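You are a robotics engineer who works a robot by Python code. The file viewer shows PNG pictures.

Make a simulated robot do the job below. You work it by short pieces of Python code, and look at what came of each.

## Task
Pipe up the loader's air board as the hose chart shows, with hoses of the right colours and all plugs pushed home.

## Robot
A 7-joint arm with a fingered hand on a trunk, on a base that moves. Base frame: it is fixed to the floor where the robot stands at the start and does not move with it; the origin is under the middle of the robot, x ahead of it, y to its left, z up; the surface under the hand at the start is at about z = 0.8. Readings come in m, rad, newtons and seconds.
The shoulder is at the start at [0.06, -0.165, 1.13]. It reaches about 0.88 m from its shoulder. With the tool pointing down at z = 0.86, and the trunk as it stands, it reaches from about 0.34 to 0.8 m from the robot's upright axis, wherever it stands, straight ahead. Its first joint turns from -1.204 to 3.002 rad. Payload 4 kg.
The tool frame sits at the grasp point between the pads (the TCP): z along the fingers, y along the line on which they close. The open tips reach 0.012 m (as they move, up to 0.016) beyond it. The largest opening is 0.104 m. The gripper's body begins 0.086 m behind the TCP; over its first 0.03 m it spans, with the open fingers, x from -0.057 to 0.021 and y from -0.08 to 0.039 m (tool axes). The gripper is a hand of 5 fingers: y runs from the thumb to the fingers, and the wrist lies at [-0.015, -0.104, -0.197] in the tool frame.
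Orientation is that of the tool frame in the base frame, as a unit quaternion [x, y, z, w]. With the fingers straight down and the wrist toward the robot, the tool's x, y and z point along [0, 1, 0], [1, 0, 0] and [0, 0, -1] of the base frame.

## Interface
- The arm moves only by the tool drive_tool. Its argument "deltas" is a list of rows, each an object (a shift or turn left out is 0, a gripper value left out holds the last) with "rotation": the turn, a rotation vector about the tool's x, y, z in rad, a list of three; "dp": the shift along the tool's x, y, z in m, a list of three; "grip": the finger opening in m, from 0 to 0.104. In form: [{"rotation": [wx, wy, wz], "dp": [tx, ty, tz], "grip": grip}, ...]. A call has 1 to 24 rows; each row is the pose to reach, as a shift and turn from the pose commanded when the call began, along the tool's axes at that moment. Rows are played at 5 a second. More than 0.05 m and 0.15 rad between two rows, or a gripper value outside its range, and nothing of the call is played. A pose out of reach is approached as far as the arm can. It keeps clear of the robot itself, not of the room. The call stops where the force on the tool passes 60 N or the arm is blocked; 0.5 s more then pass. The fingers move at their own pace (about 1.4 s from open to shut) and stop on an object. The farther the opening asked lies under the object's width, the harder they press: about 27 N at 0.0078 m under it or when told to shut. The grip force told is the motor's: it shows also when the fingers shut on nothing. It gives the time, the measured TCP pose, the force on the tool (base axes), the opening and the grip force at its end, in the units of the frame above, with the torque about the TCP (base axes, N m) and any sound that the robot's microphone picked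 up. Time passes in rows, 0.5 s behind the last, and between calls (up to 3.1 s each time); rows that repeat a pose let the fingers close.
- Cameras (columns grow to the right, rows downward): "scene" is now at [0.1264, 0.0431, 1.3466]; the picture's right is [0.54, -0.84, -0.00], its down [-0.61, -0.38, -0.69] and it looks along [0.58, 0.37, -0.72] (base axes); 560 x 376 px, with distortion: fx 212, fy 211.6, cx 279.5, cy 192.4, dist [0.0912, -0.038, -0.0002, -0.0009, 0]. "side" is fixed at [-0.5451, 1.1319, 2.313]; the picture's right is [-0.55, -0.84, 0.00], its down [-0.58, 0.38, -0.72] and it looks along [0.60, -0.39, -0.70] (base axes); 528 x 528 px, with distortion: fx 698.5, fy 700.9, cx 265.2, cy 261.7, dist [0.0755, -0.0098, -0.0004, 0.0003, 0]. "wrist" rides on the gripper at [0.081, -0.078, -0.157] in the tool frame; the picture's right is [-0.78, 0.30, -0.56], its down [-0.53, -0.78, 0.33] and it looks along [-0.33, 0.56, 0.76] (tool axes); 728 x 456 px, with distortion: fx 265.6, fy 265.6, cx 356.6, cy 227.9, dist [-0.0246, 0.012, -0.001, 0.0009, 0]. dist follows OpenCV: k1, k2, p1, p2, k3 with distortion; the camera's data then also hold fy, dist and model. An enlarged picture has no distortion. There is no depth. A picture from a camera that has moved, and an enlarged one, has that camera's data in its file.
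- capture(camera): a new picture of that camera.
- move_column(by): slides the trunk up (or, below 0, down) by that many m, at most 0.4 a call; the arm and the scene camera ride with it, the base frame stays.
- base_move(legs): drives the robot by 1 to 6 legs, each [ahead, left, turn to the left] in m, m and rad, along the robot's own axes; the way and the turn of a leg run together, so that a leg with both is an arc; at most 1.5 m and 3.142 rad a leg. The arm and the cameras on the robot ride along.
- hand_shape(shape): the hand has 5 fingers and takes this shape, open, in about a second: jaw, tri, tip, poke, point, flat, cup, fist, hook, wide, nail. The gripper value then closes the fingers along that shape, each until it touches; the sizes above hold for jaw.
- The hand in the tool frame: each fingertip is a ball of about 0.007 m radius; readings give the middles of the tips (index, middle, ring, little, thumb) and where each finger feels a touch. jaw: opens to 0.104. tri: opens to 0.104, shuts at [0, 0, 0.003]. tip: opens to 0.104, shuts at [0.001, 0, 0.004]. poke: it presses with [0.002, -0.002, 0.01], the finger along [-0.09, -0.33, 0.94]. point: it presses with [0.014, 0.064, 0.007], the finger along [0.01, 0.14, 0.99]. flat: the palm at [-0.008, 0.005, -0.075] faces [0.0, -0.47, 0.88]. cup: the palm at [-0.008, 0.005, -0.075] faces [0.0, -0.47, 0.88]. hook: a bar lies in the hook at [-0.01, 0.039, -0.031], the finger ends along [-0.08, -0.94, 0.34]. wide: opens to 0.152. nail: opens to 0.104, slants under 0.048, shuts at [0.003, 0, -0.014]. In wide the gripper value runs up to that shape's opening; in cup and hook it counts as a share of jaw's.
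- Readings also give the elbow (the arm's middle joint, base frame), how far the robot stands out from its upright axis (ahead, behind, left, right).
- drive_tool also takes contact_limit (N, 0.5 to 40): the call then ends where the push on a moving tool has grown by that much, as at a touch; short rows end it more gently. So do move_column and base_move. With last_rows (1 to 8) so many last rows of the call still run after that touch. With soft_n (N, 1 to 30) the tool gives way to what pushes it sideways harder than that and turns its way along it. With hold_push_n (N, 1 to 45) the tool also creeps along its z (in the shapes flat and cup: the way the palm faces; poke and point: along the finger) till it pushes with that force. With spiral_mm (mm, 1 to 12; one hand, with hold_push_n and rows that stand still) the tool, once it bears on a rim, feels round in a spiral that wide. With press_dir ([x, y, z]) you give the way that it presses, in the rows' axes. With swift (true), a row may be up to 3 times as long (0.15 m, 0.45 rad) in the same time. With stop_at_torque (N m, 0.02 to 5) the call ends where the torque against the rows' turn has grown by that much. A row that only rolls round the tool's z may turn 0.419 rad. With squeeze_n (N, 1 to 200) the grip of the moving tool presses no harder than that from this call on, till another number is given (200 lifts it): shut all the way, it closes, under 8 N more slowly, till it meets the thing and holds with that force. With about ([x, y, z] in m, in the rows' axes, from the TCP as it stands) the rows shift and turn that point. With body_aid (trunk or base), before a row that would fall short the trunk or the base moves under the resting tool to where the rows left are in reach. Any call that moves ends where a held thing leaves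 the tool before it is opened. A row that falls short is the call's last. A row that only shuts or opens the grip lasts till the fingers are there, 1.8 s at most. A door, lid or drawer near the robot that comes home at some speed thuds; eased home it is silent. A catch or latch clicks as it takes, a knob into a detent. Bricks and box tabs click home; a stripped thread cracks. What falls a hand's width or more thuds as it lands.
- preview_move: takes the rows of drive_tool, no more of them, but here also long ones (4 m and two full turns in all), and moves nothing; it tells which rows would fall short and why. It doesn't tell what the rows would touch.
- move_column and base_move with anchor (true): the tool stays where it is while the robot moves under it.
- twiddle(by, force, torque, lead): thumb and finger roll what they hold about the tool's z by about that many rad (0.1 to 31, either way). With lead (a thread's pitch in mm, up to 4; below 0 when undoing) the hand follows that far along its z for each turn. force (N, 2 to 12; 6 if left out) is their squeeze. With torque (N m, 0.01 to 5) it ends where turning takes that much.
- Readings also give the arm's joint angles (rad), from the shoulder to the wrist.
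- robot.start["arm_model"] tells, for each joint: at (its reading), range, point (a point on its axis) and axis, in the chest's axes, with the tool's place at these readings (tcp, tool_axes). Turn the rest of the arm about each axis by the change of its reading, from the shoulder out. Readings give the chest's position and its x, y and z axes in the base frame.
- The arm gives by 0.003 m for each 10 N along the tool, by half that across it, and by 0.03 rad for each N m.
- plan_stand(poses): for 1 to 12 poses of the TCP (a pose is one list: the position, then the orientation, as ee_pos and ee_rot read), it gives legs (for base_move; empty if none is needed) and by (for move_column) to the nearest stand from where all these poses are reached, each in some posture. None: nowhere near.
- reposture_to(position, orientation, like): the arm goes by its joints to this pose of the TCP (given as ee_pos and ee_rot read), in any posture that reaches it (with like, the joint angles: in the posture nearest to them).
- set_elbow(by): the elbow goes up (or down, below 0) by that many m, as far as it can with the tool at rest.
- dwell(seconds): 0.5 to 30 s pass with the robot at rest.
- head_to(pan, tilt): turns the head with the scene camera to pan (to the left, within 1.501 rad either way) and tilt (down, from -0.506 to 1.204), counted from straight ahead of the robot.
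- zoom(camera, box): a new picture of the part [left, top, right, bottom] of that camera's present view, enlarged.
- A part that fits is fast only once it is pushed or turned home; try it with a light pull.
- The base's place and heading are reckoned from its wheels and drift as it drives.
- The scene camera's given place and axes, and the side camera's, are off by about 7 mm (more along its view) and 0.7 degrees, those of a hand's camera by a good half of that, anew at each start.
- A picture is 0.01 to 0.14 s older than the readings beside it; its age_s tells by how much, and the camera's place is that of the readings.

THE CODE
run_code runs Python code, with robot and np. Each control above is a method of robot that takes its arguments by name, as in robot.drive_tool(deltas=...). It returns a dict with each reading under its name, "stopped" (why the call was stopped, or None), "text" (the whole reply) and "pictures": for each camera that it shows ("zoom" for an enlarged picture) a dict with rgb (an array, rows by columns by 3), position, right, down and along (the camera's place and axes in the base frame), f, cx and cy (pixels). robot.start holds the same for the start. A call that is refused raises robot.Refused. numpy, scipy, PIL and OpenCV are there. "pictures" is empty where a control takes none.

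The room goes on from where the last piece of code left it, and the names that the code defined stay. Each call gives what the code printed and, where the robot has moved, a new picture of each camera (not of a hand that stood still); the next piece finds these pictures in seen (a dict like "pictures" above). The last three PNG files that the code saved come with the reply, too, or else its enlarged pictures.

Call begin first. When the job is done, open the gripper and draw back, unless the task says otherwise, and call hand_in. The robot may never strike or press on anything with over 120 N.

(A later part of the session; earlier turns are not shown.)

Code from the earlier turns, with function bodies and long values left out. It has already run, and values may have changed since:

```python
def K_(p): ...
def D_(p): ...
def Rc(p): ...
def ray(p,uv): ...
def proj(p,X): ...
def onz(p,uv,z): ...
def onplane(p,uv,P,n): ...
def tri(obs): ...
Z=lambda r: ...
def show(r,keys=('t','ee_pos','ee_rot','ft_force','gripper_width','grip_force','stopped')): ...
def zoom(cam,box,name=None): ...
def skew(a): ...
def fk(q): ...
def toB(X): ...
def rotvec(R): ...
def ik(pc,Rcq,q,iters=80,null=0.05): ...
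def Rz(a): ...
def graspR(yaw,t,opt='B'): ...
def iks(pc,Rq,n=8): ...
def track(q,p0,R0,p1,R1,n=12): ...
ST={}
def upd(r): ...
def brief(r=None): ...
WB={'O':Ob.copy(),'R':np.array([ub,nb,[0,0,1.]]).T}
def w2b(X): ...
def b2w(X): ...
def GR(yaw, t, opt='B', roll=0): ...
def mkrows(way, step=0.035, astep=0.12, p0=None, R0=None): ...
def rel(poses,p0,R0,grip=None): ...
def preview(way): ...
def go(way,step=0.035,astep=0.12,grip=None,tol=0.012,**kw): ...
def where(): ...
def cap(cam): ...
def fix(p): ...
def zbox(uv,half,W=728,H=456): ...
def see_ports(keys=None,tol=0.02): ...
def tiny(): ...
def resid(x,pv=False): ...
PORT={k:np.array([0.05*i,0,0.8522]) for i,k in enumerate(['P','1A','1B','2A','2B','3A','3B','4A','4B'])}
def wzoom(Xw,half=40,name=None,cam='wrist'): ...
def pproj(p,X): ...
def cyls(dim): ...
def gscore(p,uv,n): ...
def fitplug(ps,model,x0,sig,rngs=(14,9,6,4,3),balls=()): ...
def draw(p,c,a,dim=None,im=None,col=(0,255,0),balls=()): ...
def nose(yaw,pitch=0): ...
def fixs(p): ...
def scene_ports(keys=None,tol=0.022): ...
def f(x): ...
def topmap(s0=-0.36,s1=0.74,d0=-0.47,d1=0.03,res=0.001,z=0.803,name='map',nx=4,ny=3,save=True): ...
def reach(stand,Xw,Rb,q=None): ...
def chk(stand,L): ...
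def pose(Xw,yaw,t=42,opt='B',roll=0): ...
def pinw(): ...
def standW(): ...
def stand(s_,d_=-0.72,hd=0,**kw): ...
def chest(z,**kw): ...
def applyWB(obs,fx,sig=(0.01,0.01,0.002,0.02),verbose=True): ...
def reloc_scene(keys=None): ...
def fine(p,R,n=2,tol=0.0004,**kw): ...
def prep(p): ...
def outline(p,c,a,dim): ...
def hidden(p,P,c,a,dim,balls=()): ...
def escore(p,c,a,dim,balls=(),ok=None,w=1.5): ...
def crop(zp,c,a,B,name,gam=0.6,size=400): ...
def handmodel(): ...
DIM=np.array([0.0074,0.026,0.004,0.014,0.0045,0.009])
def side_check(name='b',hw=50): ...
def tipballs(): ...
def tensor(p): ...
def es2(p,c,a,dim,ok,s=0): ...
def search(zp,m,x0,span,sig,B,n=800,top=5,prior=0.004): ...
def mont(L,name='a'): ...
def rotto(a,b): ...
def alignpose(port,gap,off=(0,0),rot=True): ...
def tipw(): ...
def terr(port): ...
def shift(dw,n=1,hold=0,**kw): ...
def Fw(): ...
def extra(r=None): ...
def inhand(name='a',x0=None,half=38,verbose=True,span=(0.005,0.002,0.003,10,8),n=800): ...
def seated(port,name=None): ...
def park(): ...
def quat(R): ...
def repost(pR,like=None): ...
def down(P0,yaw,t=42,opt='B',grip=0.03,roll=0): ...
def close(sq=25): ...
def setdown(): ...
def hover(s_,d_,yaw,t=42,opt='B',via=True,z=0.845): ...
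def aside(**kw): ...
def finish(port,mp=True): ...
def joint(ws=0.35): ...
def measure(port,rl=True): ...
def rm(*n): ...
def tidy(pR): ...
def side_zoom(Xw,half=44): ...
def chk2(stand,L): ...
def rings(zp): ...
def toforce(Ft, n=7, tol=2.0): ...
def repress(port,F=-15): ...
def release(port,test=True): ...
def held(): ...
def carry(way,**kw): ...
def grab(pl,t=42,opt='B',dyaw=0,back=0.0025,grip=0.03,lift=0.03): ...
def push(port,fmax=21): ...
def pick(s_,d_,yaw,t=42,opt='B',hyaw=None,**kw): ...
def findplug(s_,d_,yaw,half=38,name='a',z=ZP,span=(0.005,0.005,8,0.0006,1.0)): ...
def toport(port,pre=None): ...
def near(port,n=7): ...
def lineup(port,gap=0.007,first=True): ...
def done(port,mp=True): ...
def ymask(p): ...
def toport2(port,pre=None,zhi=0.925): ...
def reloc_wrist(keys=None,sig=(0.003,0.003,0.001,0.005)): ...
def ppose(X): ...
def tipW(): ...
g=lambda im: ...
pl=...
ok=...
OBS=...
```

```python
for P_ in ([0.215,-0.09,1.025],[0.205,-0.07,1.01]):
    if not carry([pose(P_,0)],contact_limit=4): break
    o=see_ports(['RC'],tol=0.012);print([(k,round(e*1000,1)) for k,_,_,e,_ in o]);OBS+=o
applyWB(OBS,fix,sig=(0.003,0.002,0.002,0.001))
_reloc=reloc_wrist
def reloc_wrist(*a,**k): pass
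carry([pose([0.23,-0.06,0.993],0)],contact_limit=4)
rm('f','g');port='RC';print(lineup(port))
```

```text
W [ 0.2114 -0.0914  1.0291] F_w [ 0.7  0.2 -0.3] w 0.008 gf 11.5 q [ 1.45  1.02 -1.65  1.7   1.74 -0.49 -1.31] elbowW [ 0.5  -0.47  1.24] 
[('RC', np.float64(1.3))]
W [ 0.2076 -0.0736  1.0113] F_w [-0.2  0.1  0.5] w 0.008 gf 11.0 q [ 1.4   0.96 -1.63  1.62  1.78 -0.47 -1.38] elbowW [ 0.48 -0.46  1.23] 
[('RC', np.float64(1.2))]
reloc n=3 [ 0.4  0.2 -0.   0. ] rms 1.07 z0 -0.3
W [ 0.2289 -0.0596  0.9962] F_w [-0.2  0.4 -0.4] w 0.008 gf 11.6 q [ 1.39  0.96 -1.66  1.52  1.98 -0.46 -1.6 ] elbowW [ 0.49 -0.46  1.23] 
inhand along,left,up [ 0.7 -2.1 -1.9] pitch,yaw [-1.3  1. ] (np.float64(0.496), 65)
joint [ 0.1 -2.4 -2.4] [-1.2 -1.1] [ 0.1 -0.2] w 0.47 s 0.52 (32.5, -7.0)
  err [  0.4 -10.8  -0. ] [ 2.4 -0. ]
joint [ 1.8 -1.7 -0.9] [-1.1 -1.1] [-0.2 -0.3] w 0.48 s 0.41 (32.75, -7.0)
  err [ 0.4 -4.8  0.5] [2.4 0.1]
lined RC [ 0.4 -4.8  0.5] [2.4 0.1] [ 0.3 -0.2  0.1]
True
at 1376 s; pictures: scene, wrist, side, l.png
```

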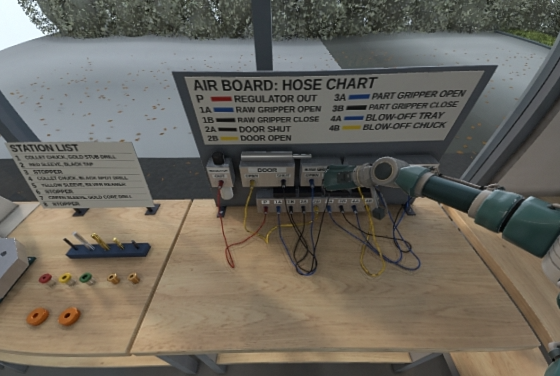

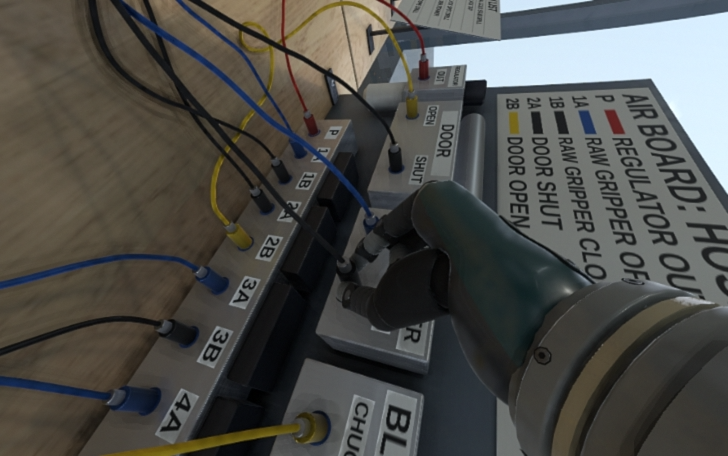

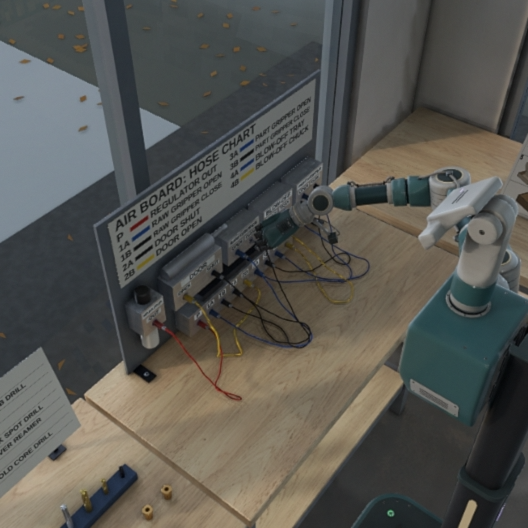

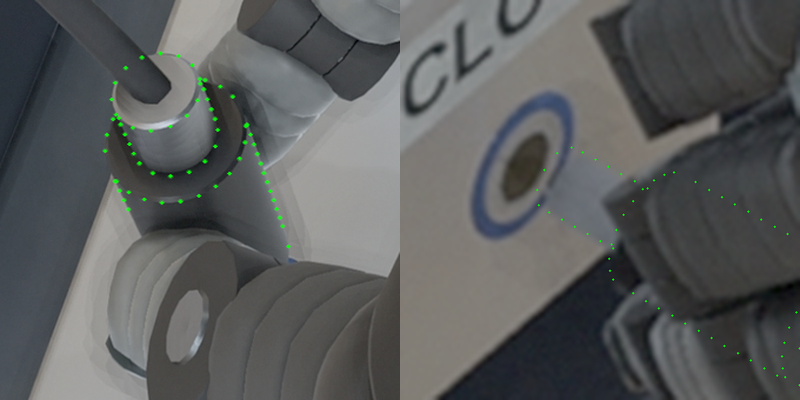

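```python
rm('l');print(done('RC'))
```

```text
[-1.6  6.1  3.1] [-1.4 -3.7 -0.3]  
   [0.4 8.  0.4] [-0.5 -9.6  1.3]  
   [ 0.2 10.   1.6] [  0.2 -12.3   1.3]  
   [-1.1 11.1  0.7] [  0.9 -15.4   0.9]  
   [-0.8 14.9  1.2] [  1.6 -14.5   1. ] snap 
  press [-0.8 14.9  1.2] [  1.6 -14.5   1. ]
W [ 0.228  -0.0696  1.0514] F_w [ 0.3 -0.3 -0.2] w 0.0259 gf 0.0 q [ 1.5   1.02 -1.66  1.64  1.84 -0.51 -1.39] elbowW [ 0.5  -0.47  1.25] 
seated RC [-0.8  0.5 -0.8] [0.9 0.5] (np.float64(0.489), 92)
W [ 0.4778 -0.2716  1.0734] F_w [0.2 0.  0.6] w 0.0259 gf 0.1 q [ 1.49  1.81 -1.6   2.24  0.84 -0.73 -0.09] elbowW [ 0.55 -0.72  1.26] 
True
at 1396 s; pictures: scene, wrist, side, a.png, map.png
```

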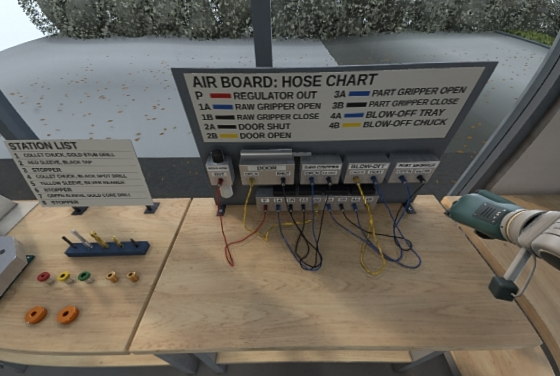

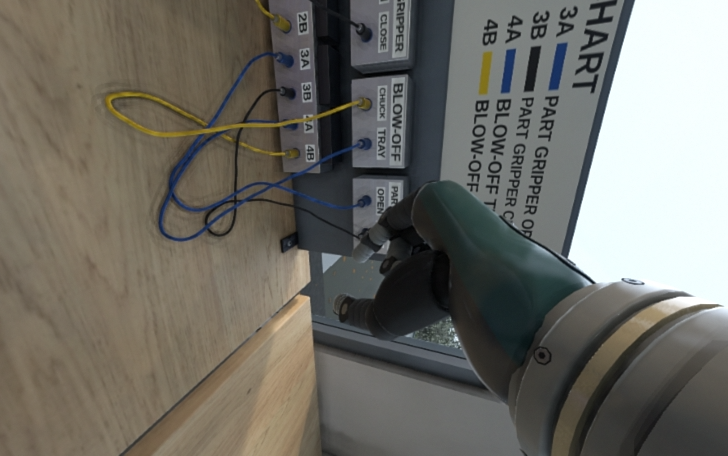

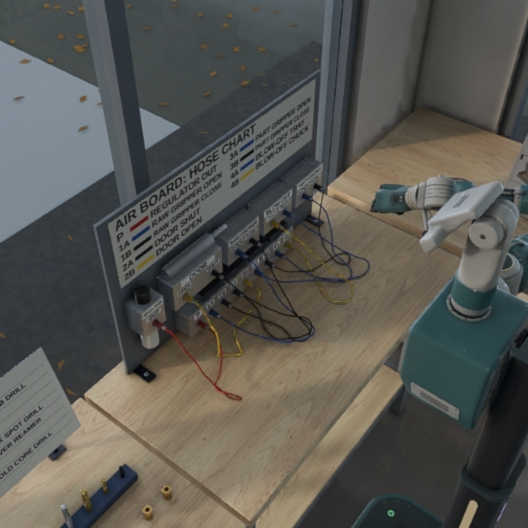

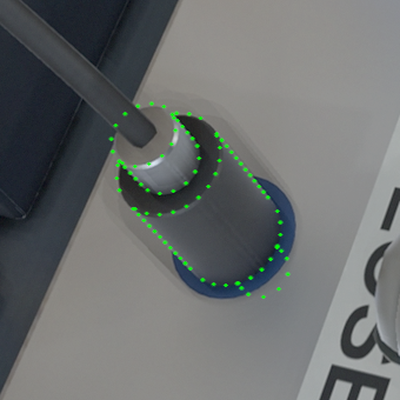

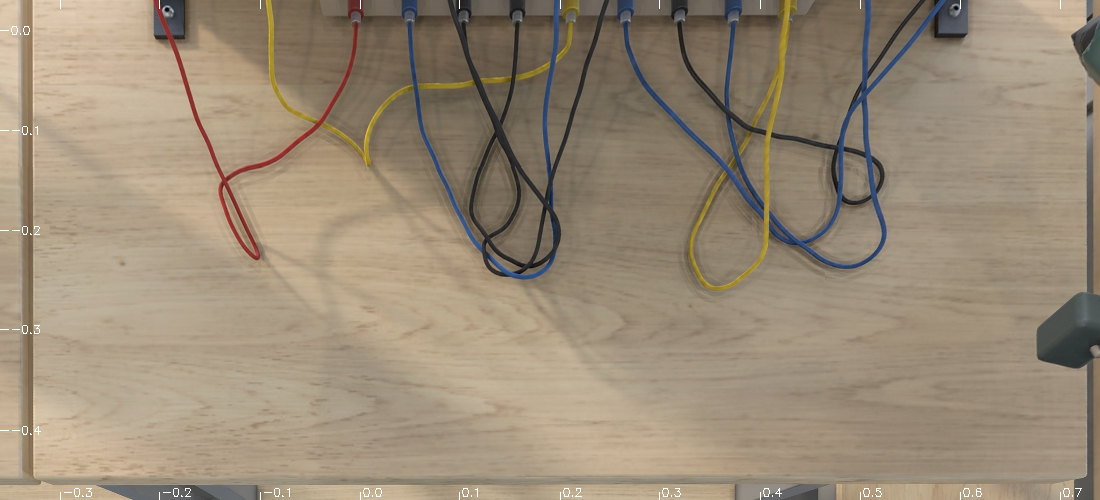

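```python
print(DIM); print({k:v.round(4).tolist() for k,v in PORT.items()})
rm('a','map')
import cv2
from PIL import Image
def tile(zp,X,hm,size=260,lab=''):
    zf=zp
    uv=proj(zf,w2b(X))[0];dist=np.linalg.norm(w2b(X)-np.array(zf['position']));h=hm*zp['f']/dist
    M=np.array([[size/(2*h),0,size/2-uv[0]*size/(2*h)],[0,size/(2*h),size/2-uv[1]*size/(2*h)]])
    im=cv2.warpAffine(np.ascontiguousarray(zp['rgb']),M,(size,size),flags=cv2.INTER_CUBIC)
    im=np.clip(255*(im/255.)**0.7,0,255).astype(np.uint8)
    cv2.putText(im,lab,(4,18),cv2.FONT_HERSHEY_SIMPLEX,0.6,(0,255,0),2);return im
order=['REG','DO','DS','RO','RC','BC','BT','PO','PC','P','1A','1B','2A','2B','3A','3B','4A','4B']
T_=[]
for k in order:
    zp=side_zoom(PORT[k]+[0,-0.012,0]);T_.append(tile(zp,PORT[k]+[0,-0.012,0],0.032,lab=k))
Image.fromarray(np.vstack([np.hstack(T_[i:i+6]) for i in (0,6,12)])).save('insp.png')
```

```text
[0.0074 0.026  0.004  0.014  0.0045 0.009 ]
{'P': [0.0, 0.0, 0.8522], '1A': [0.05, 0.0, 0.8522], '1B': [0.1, 0.0, 0.8522], '2A': [0.15, 0.0, 0.8522], '2B': [0.2, 0.0, 0.8522], '3A': [0.25, 0.0, 0.8522], '3B': [0.3, 0.0, 0.8522], '4A': [0.35, 0.0, 0.8522], '4B': [0.4, 0.0, 0.8522], 'REG': [-0.15, 0.0, 0.99], 'DO': [-0.04, 0.0, 0.99], 'DS': [0.07, 0.0, 0.99], 'RO': [0.17, 0.0, 0.99], 'RC': [0.23, 0.0, 0.99], 'BC': [0.325, 0.0, 0.99], 'BT': [0.385, 0.0, 0.99], 'PO': [0.48, 0.0, 0.99], 'PC': [0.54, 0.0, 0.99]}
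at 1396 s; pictures: insp.png
```

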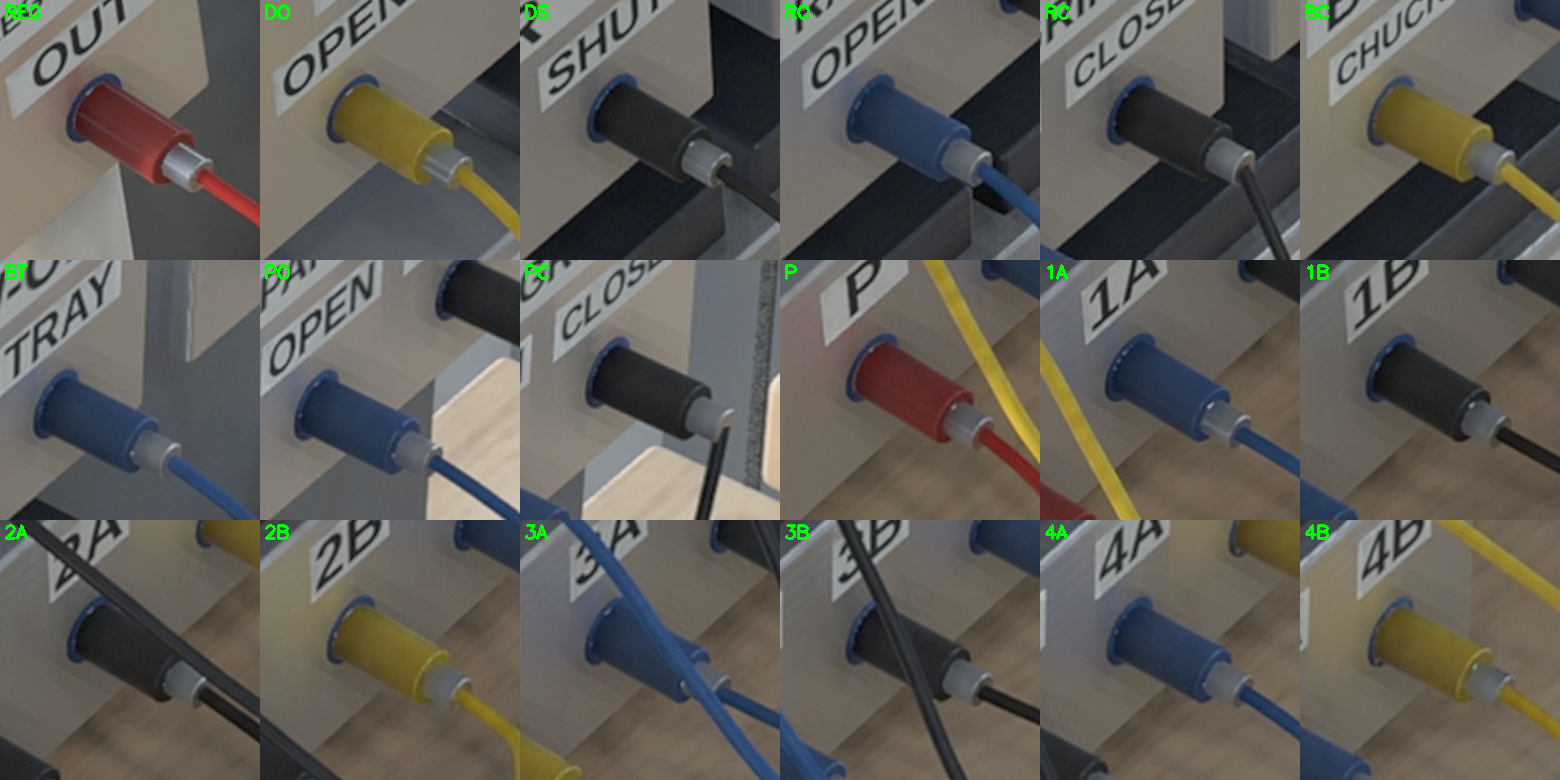

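```python
rm('insp')
def look(keys,name):
    T_=[]
    for k in keys:
        X=PORT[k]+[0,-0.012,0]
        zp=wzoom(X,38);T_.append(tile(zp,X,0.026,size=340,lab=k))
    while len(T_)%4: T_.append(np.zeros_like(T_[0]))
    Image.fromarray(np.vstack([np.hstack(T_[i:i+4]) for i in range(0,len(T_),4)])).save(name+'.png')
way=[pose([0.40,-0.2,1.08],-20),pose([0.25,-0.12,1.07],0),pose([0.12,-0.10,1.07],0)]
print(preview(way)[:100])
go(way,contact_limit=6);where()
look(['REG','DO','P','1A','1B','2A','2B','RO'],'i1')
```

```text
every row is in reach
fingertips at the last pose, as now bent (base frame): [[0.55, 0.479, 1.066], 
W [ 0.1194 -0.1019  1.07  ] F_w [-0.1 -0.6 -0.6] w 0.0259 gf 0.1 q [ 1.52  0.88 -1.59  1.81  1.4  -0.59 -0.84] elbowW [ 0.46 -0.43  1.25]
at 1412 s; pictures: scene, wrist, side, i1.png
```

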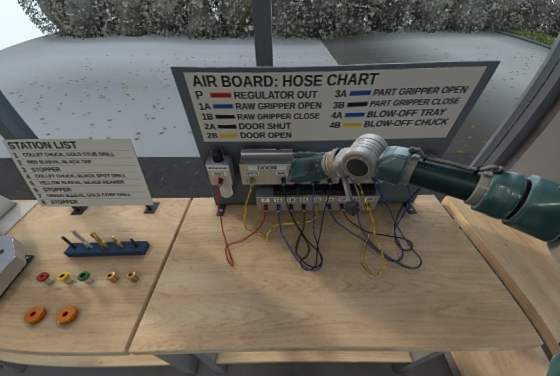

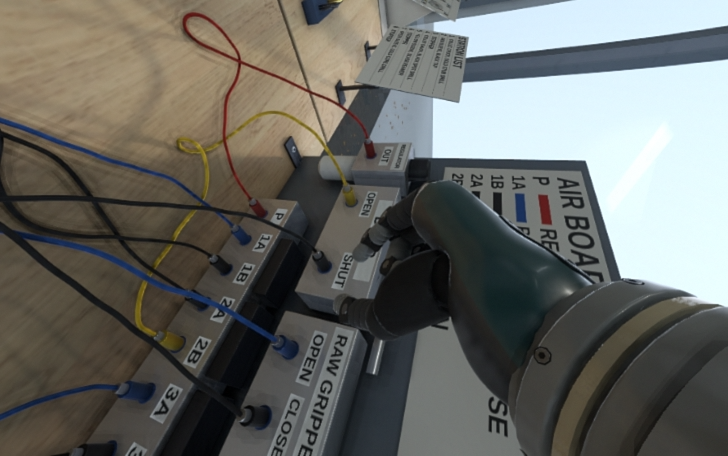

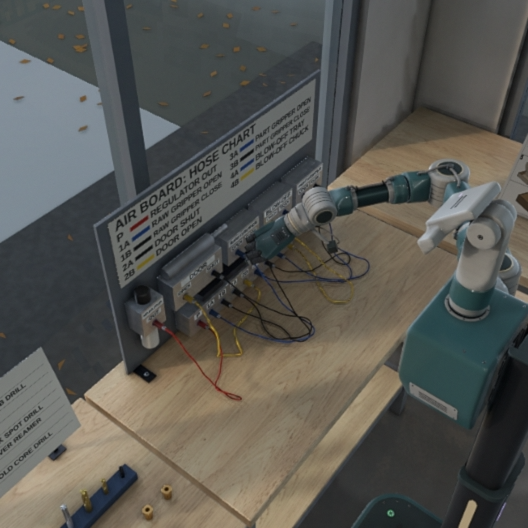

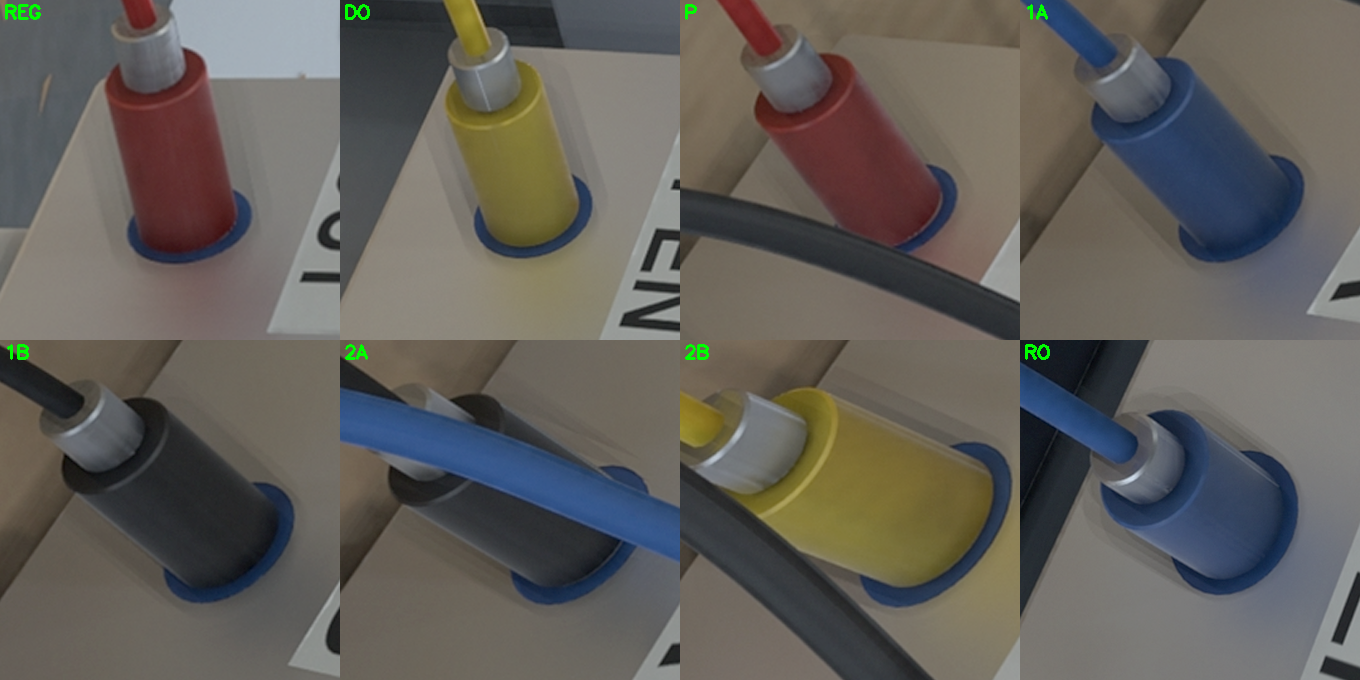

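```python
rm('i1')
def rect(k,size=320,hm=0.013):
    zp=wzoom(PORT[k]+[0,-0.004,0],38)
    C=b2w(np.array(zp['position']))-PORT[k];th=np.arctan2(np.hypot(C[0],C[2]),-C[1])
    e1=np.array([C[0],0,C[2]]);e1/=np.linalg.norm(e1);e2=np.array([e1[2],0,-e1[0]])
    g=np.linspace(-hm,hm,size);A,B_=np.meshgrid(g,g)
    Xw=PORT[k]+A[...,None]*e2+B_[...,None]*e1   # image down = toward the camera
    Xb=WB['O']+Xw.reshape(-1,3)@WB['R'].T
    c=(Xb-np.array(zp['position']))@Rc(zp);u=c[:,0]/c[:,2]*zp['f']+zp['cx'];v=c[:,1]/c[:,2]*zp['f']+zp['cy']
    im=cv2.remap(np.ascontiguousarray(zp['rgb']),u.reshape(size,size).astype(np.float32),v.reshape(size,size).astype(np.float32),cv2.INTER_CUBIC)
    im=np.clip(255*(im/200.)**0.7,0,255).astype(np.uint8)
    cv2.putText(im,'%s %.0f'%(k,np.rad2deg(th)),(4,18),cv2.FONT_HERSHEY_SIMPLEX,0.6,(0,255,0),2)
    return im,th
def rects(keys,name):
    T_=[rect(k)[0] for k in keys]
    while len(T_)%4: T_.append(np.zeros_like(T_[0]))
    Image.fromarray(np.vstack([np.hstack(T_[i:i+4]) for i in range(0,len(T_),4)])).save(name+'.png')
go([pose([0.16,-0.085,1.07],0)],contact_limit=6);where()
rects(['REG','DO','P','1A','1B','2A','2B','RC'],'i2')
```

```text
W [ 0.1619 -0.0877  1.0734] F_w [-0.3  0.2  0. ] w 0.0259 gf 0.1 q [ 1.5   0.94 -1.55  1.75  1.58 -0.6  -1.06] elbowW [ 0.48 -0.45  1.24]
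at 1415 s; pictures: scene, wrist, side, i2.png
```

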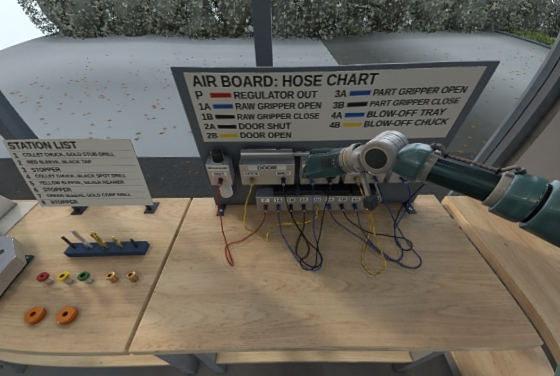

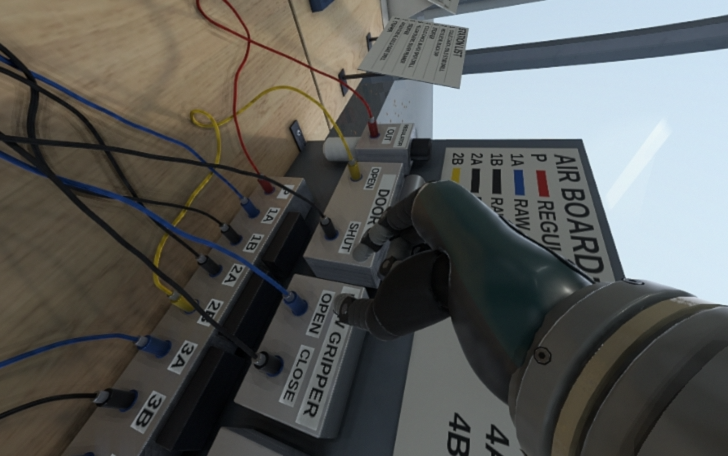

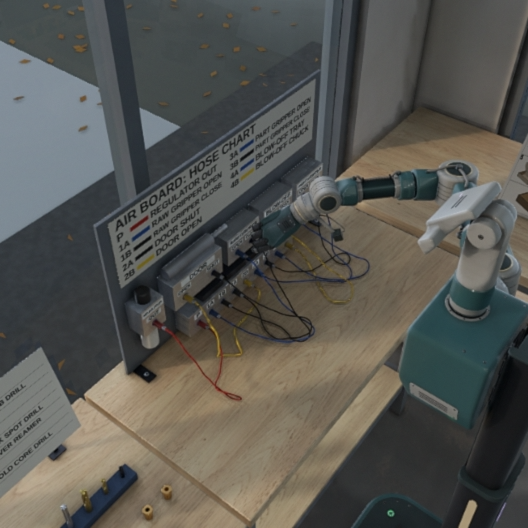

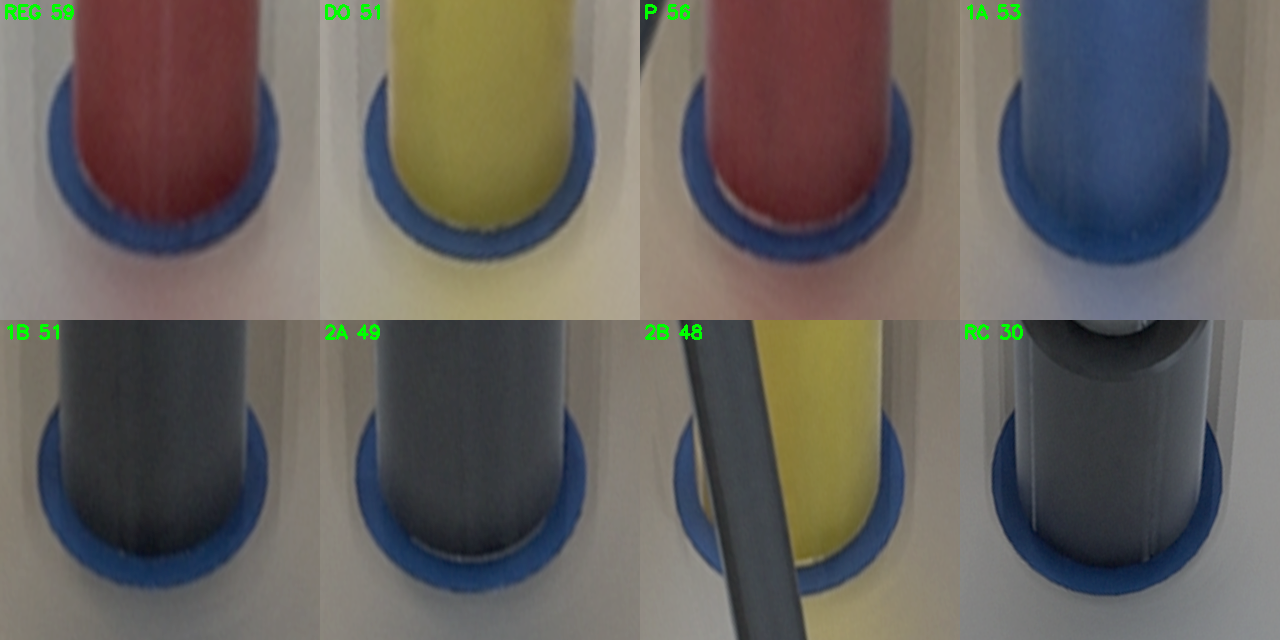

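```python
rm('i2')
go([pose([0.27,-0.09,1.08],0)],contact_limit=6);where()
rects(['DS','RO','RC','2B','3A','3B','4A','4B'],'i3')
way=[pose([0.40,-0.11,1.10],-5),pose([0.50,-0.11,1.10],-5)]
pv=preview(way);print(pv[:200])
if pv.startswith('every'):
    go(way,contact_limit=6);where()
    rects(['BC','BT','PO','PC','3A','3B','4A','4B'],'i4')
```

```text
W [ 0.2705 -0.0929  1.081 ] F_w [-0.2  0.2  0.7] w 0.0259 gf 0.1 q [ 1.47  1.13 -1.47  1.67  1.91 -0.7  -1.46] elbowW [ 0.52 -0.5   1.24] 
every row is in reach
fingertips at the last pose, as now bent (base frame): [[0.671, 0.12, 1.101], [0.651, 0.089, 1.145], [0.657, 0.088, 1.162], [0.662, 0.088, 1.175], [0.681, 0.079, 1.102]]
W [ 0.4973 -0.112   1.1036] F_w [-0.7  0.   0.4] w 0.0259 gf 0.1 q [ 1.36  1.31 -1.26  1.25  2.24 -1.06 -2.  ] elbowW [ 0.54 -0.56  1.24]
at 1429 s; pictures: scene, wrist, side, i3.png, i4.png
```

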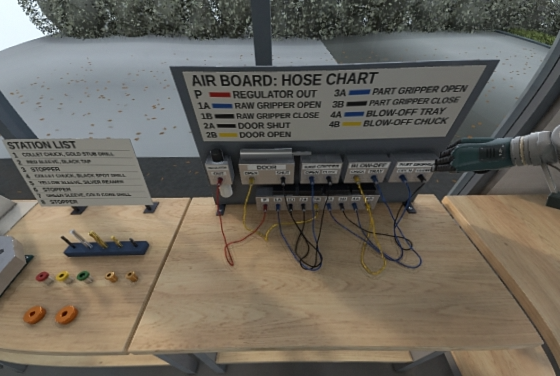

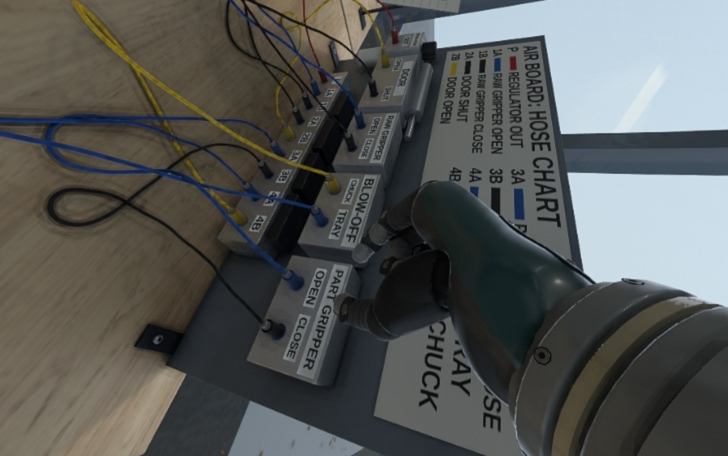

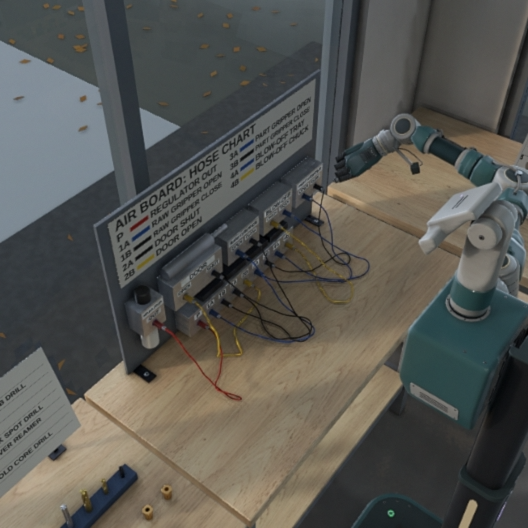

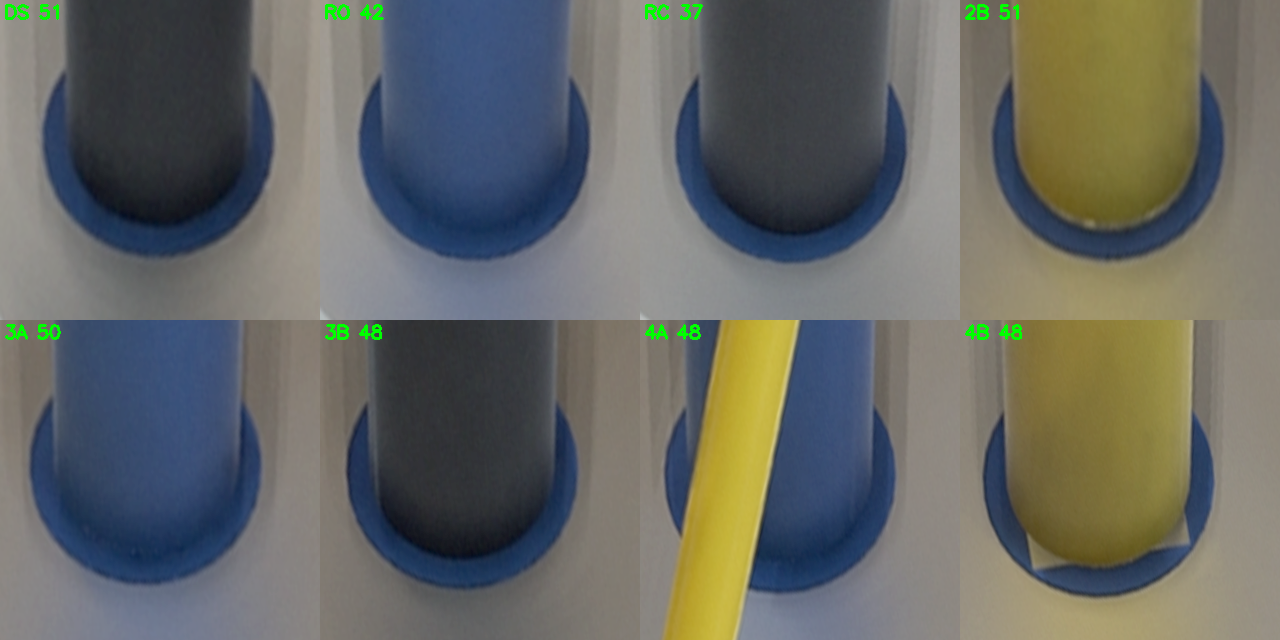

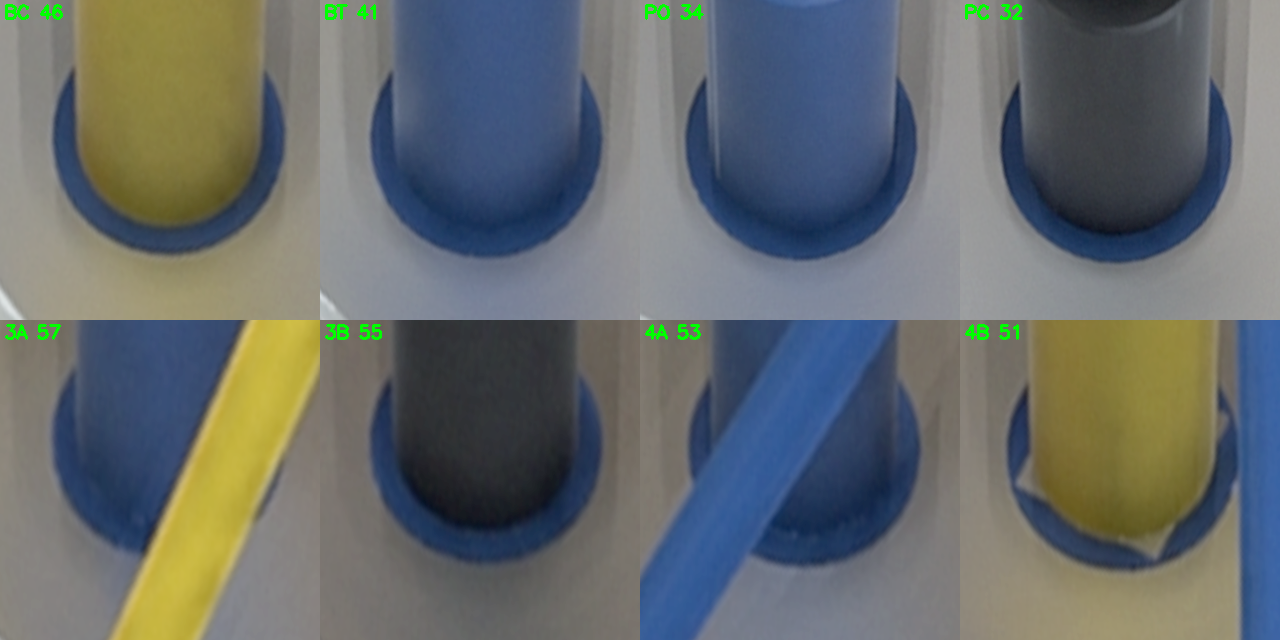

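```python
rm('i3','i4')
go([pose([0.49,-0.2,1.10],-20),pose([0.50,-0.30,1.10],-55)],grip=0.06,contact_limit=6);where()
z1=zoom('scene',[200,60,500,290],'z1')
z2=zoom('side',[190,230,350,365],'z2')
z3=zoom('scene',[255,165,355,280],'z3')
```

```text
W [ 0.4981 -0.3026  1.1039] F_w [-0.4 -0.7 -0.2] w 0.0597 gf 0.0 q [ 1.29  1.95 -1.31  2.27  1.1  -0.71 -0.27] elbowW [ 0.54 -0.77  1.28]
at 1438 s; pictures: scene, wrist, side, z1.png, z2.png, z3.png
```

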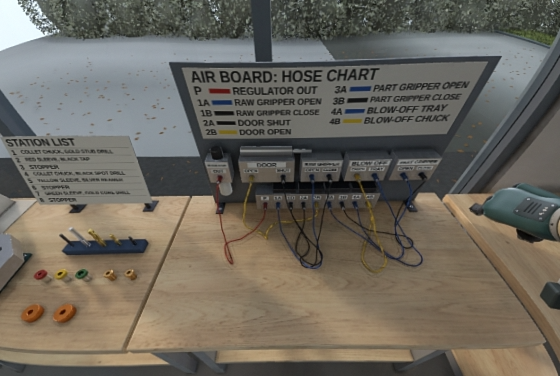

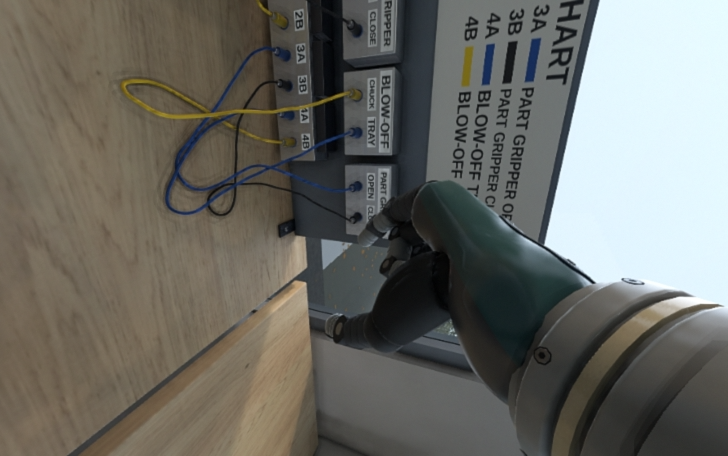

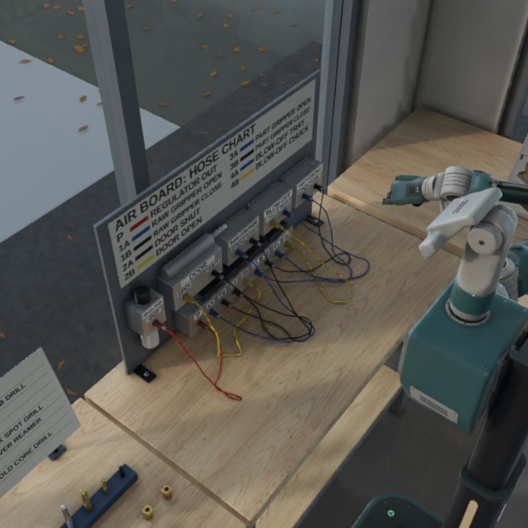

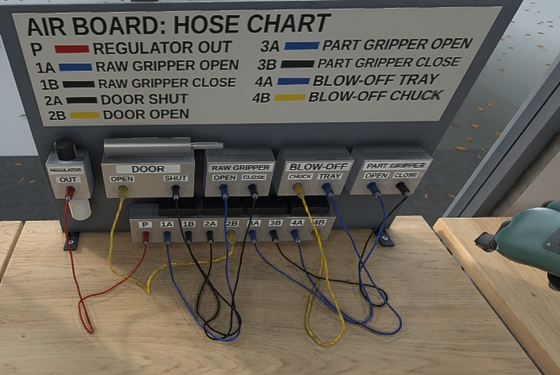

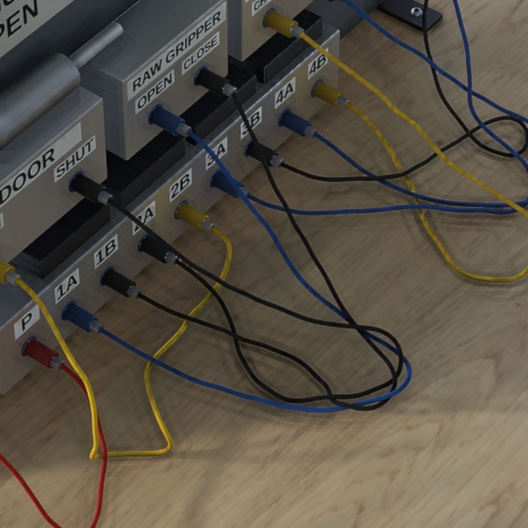

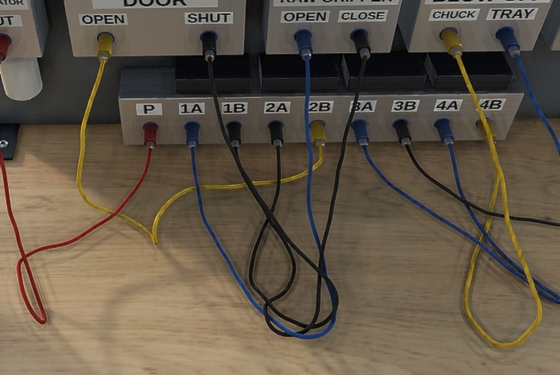

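```python
rm('z1','z2','z3')
z1=zoom('wrist',[140,70,300,230],'z1')
z2=zoom('side',[285,215,380,310],'z2')
z3=zoom('scene',[345,205,440,275],'z3')
```

```text
at 1438 s; pictures: z1.png, z2.png, z3.png
```

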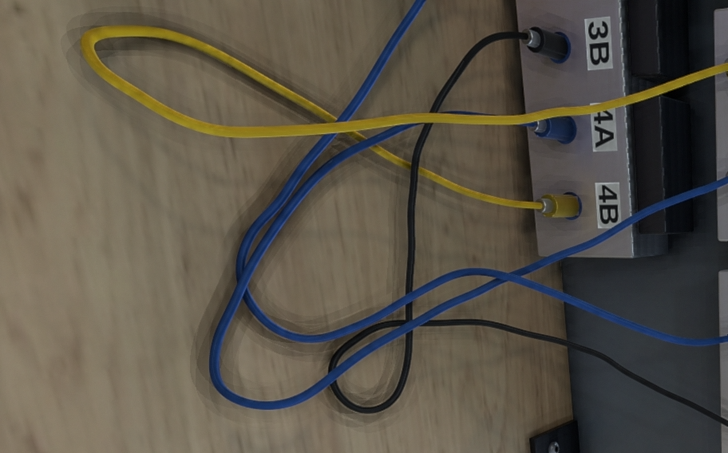

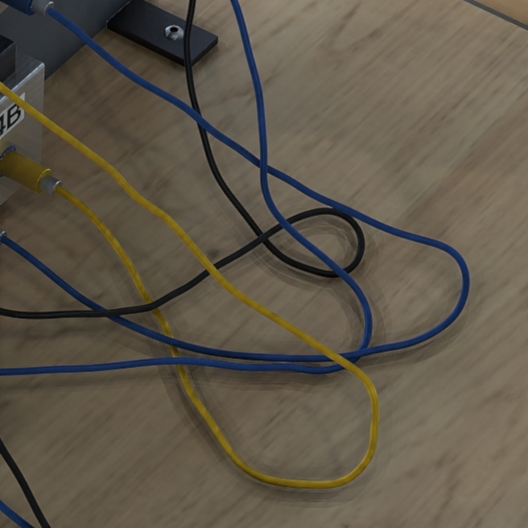

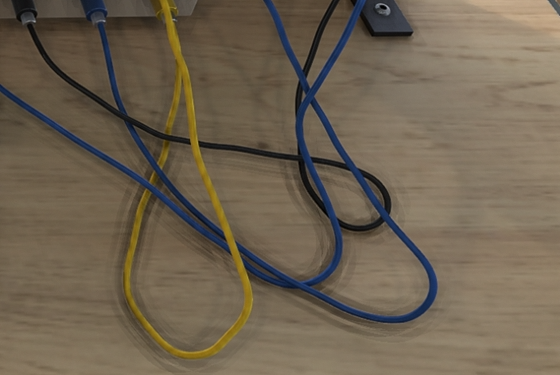

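Request:
hand_in()

```text
Handed in.
```

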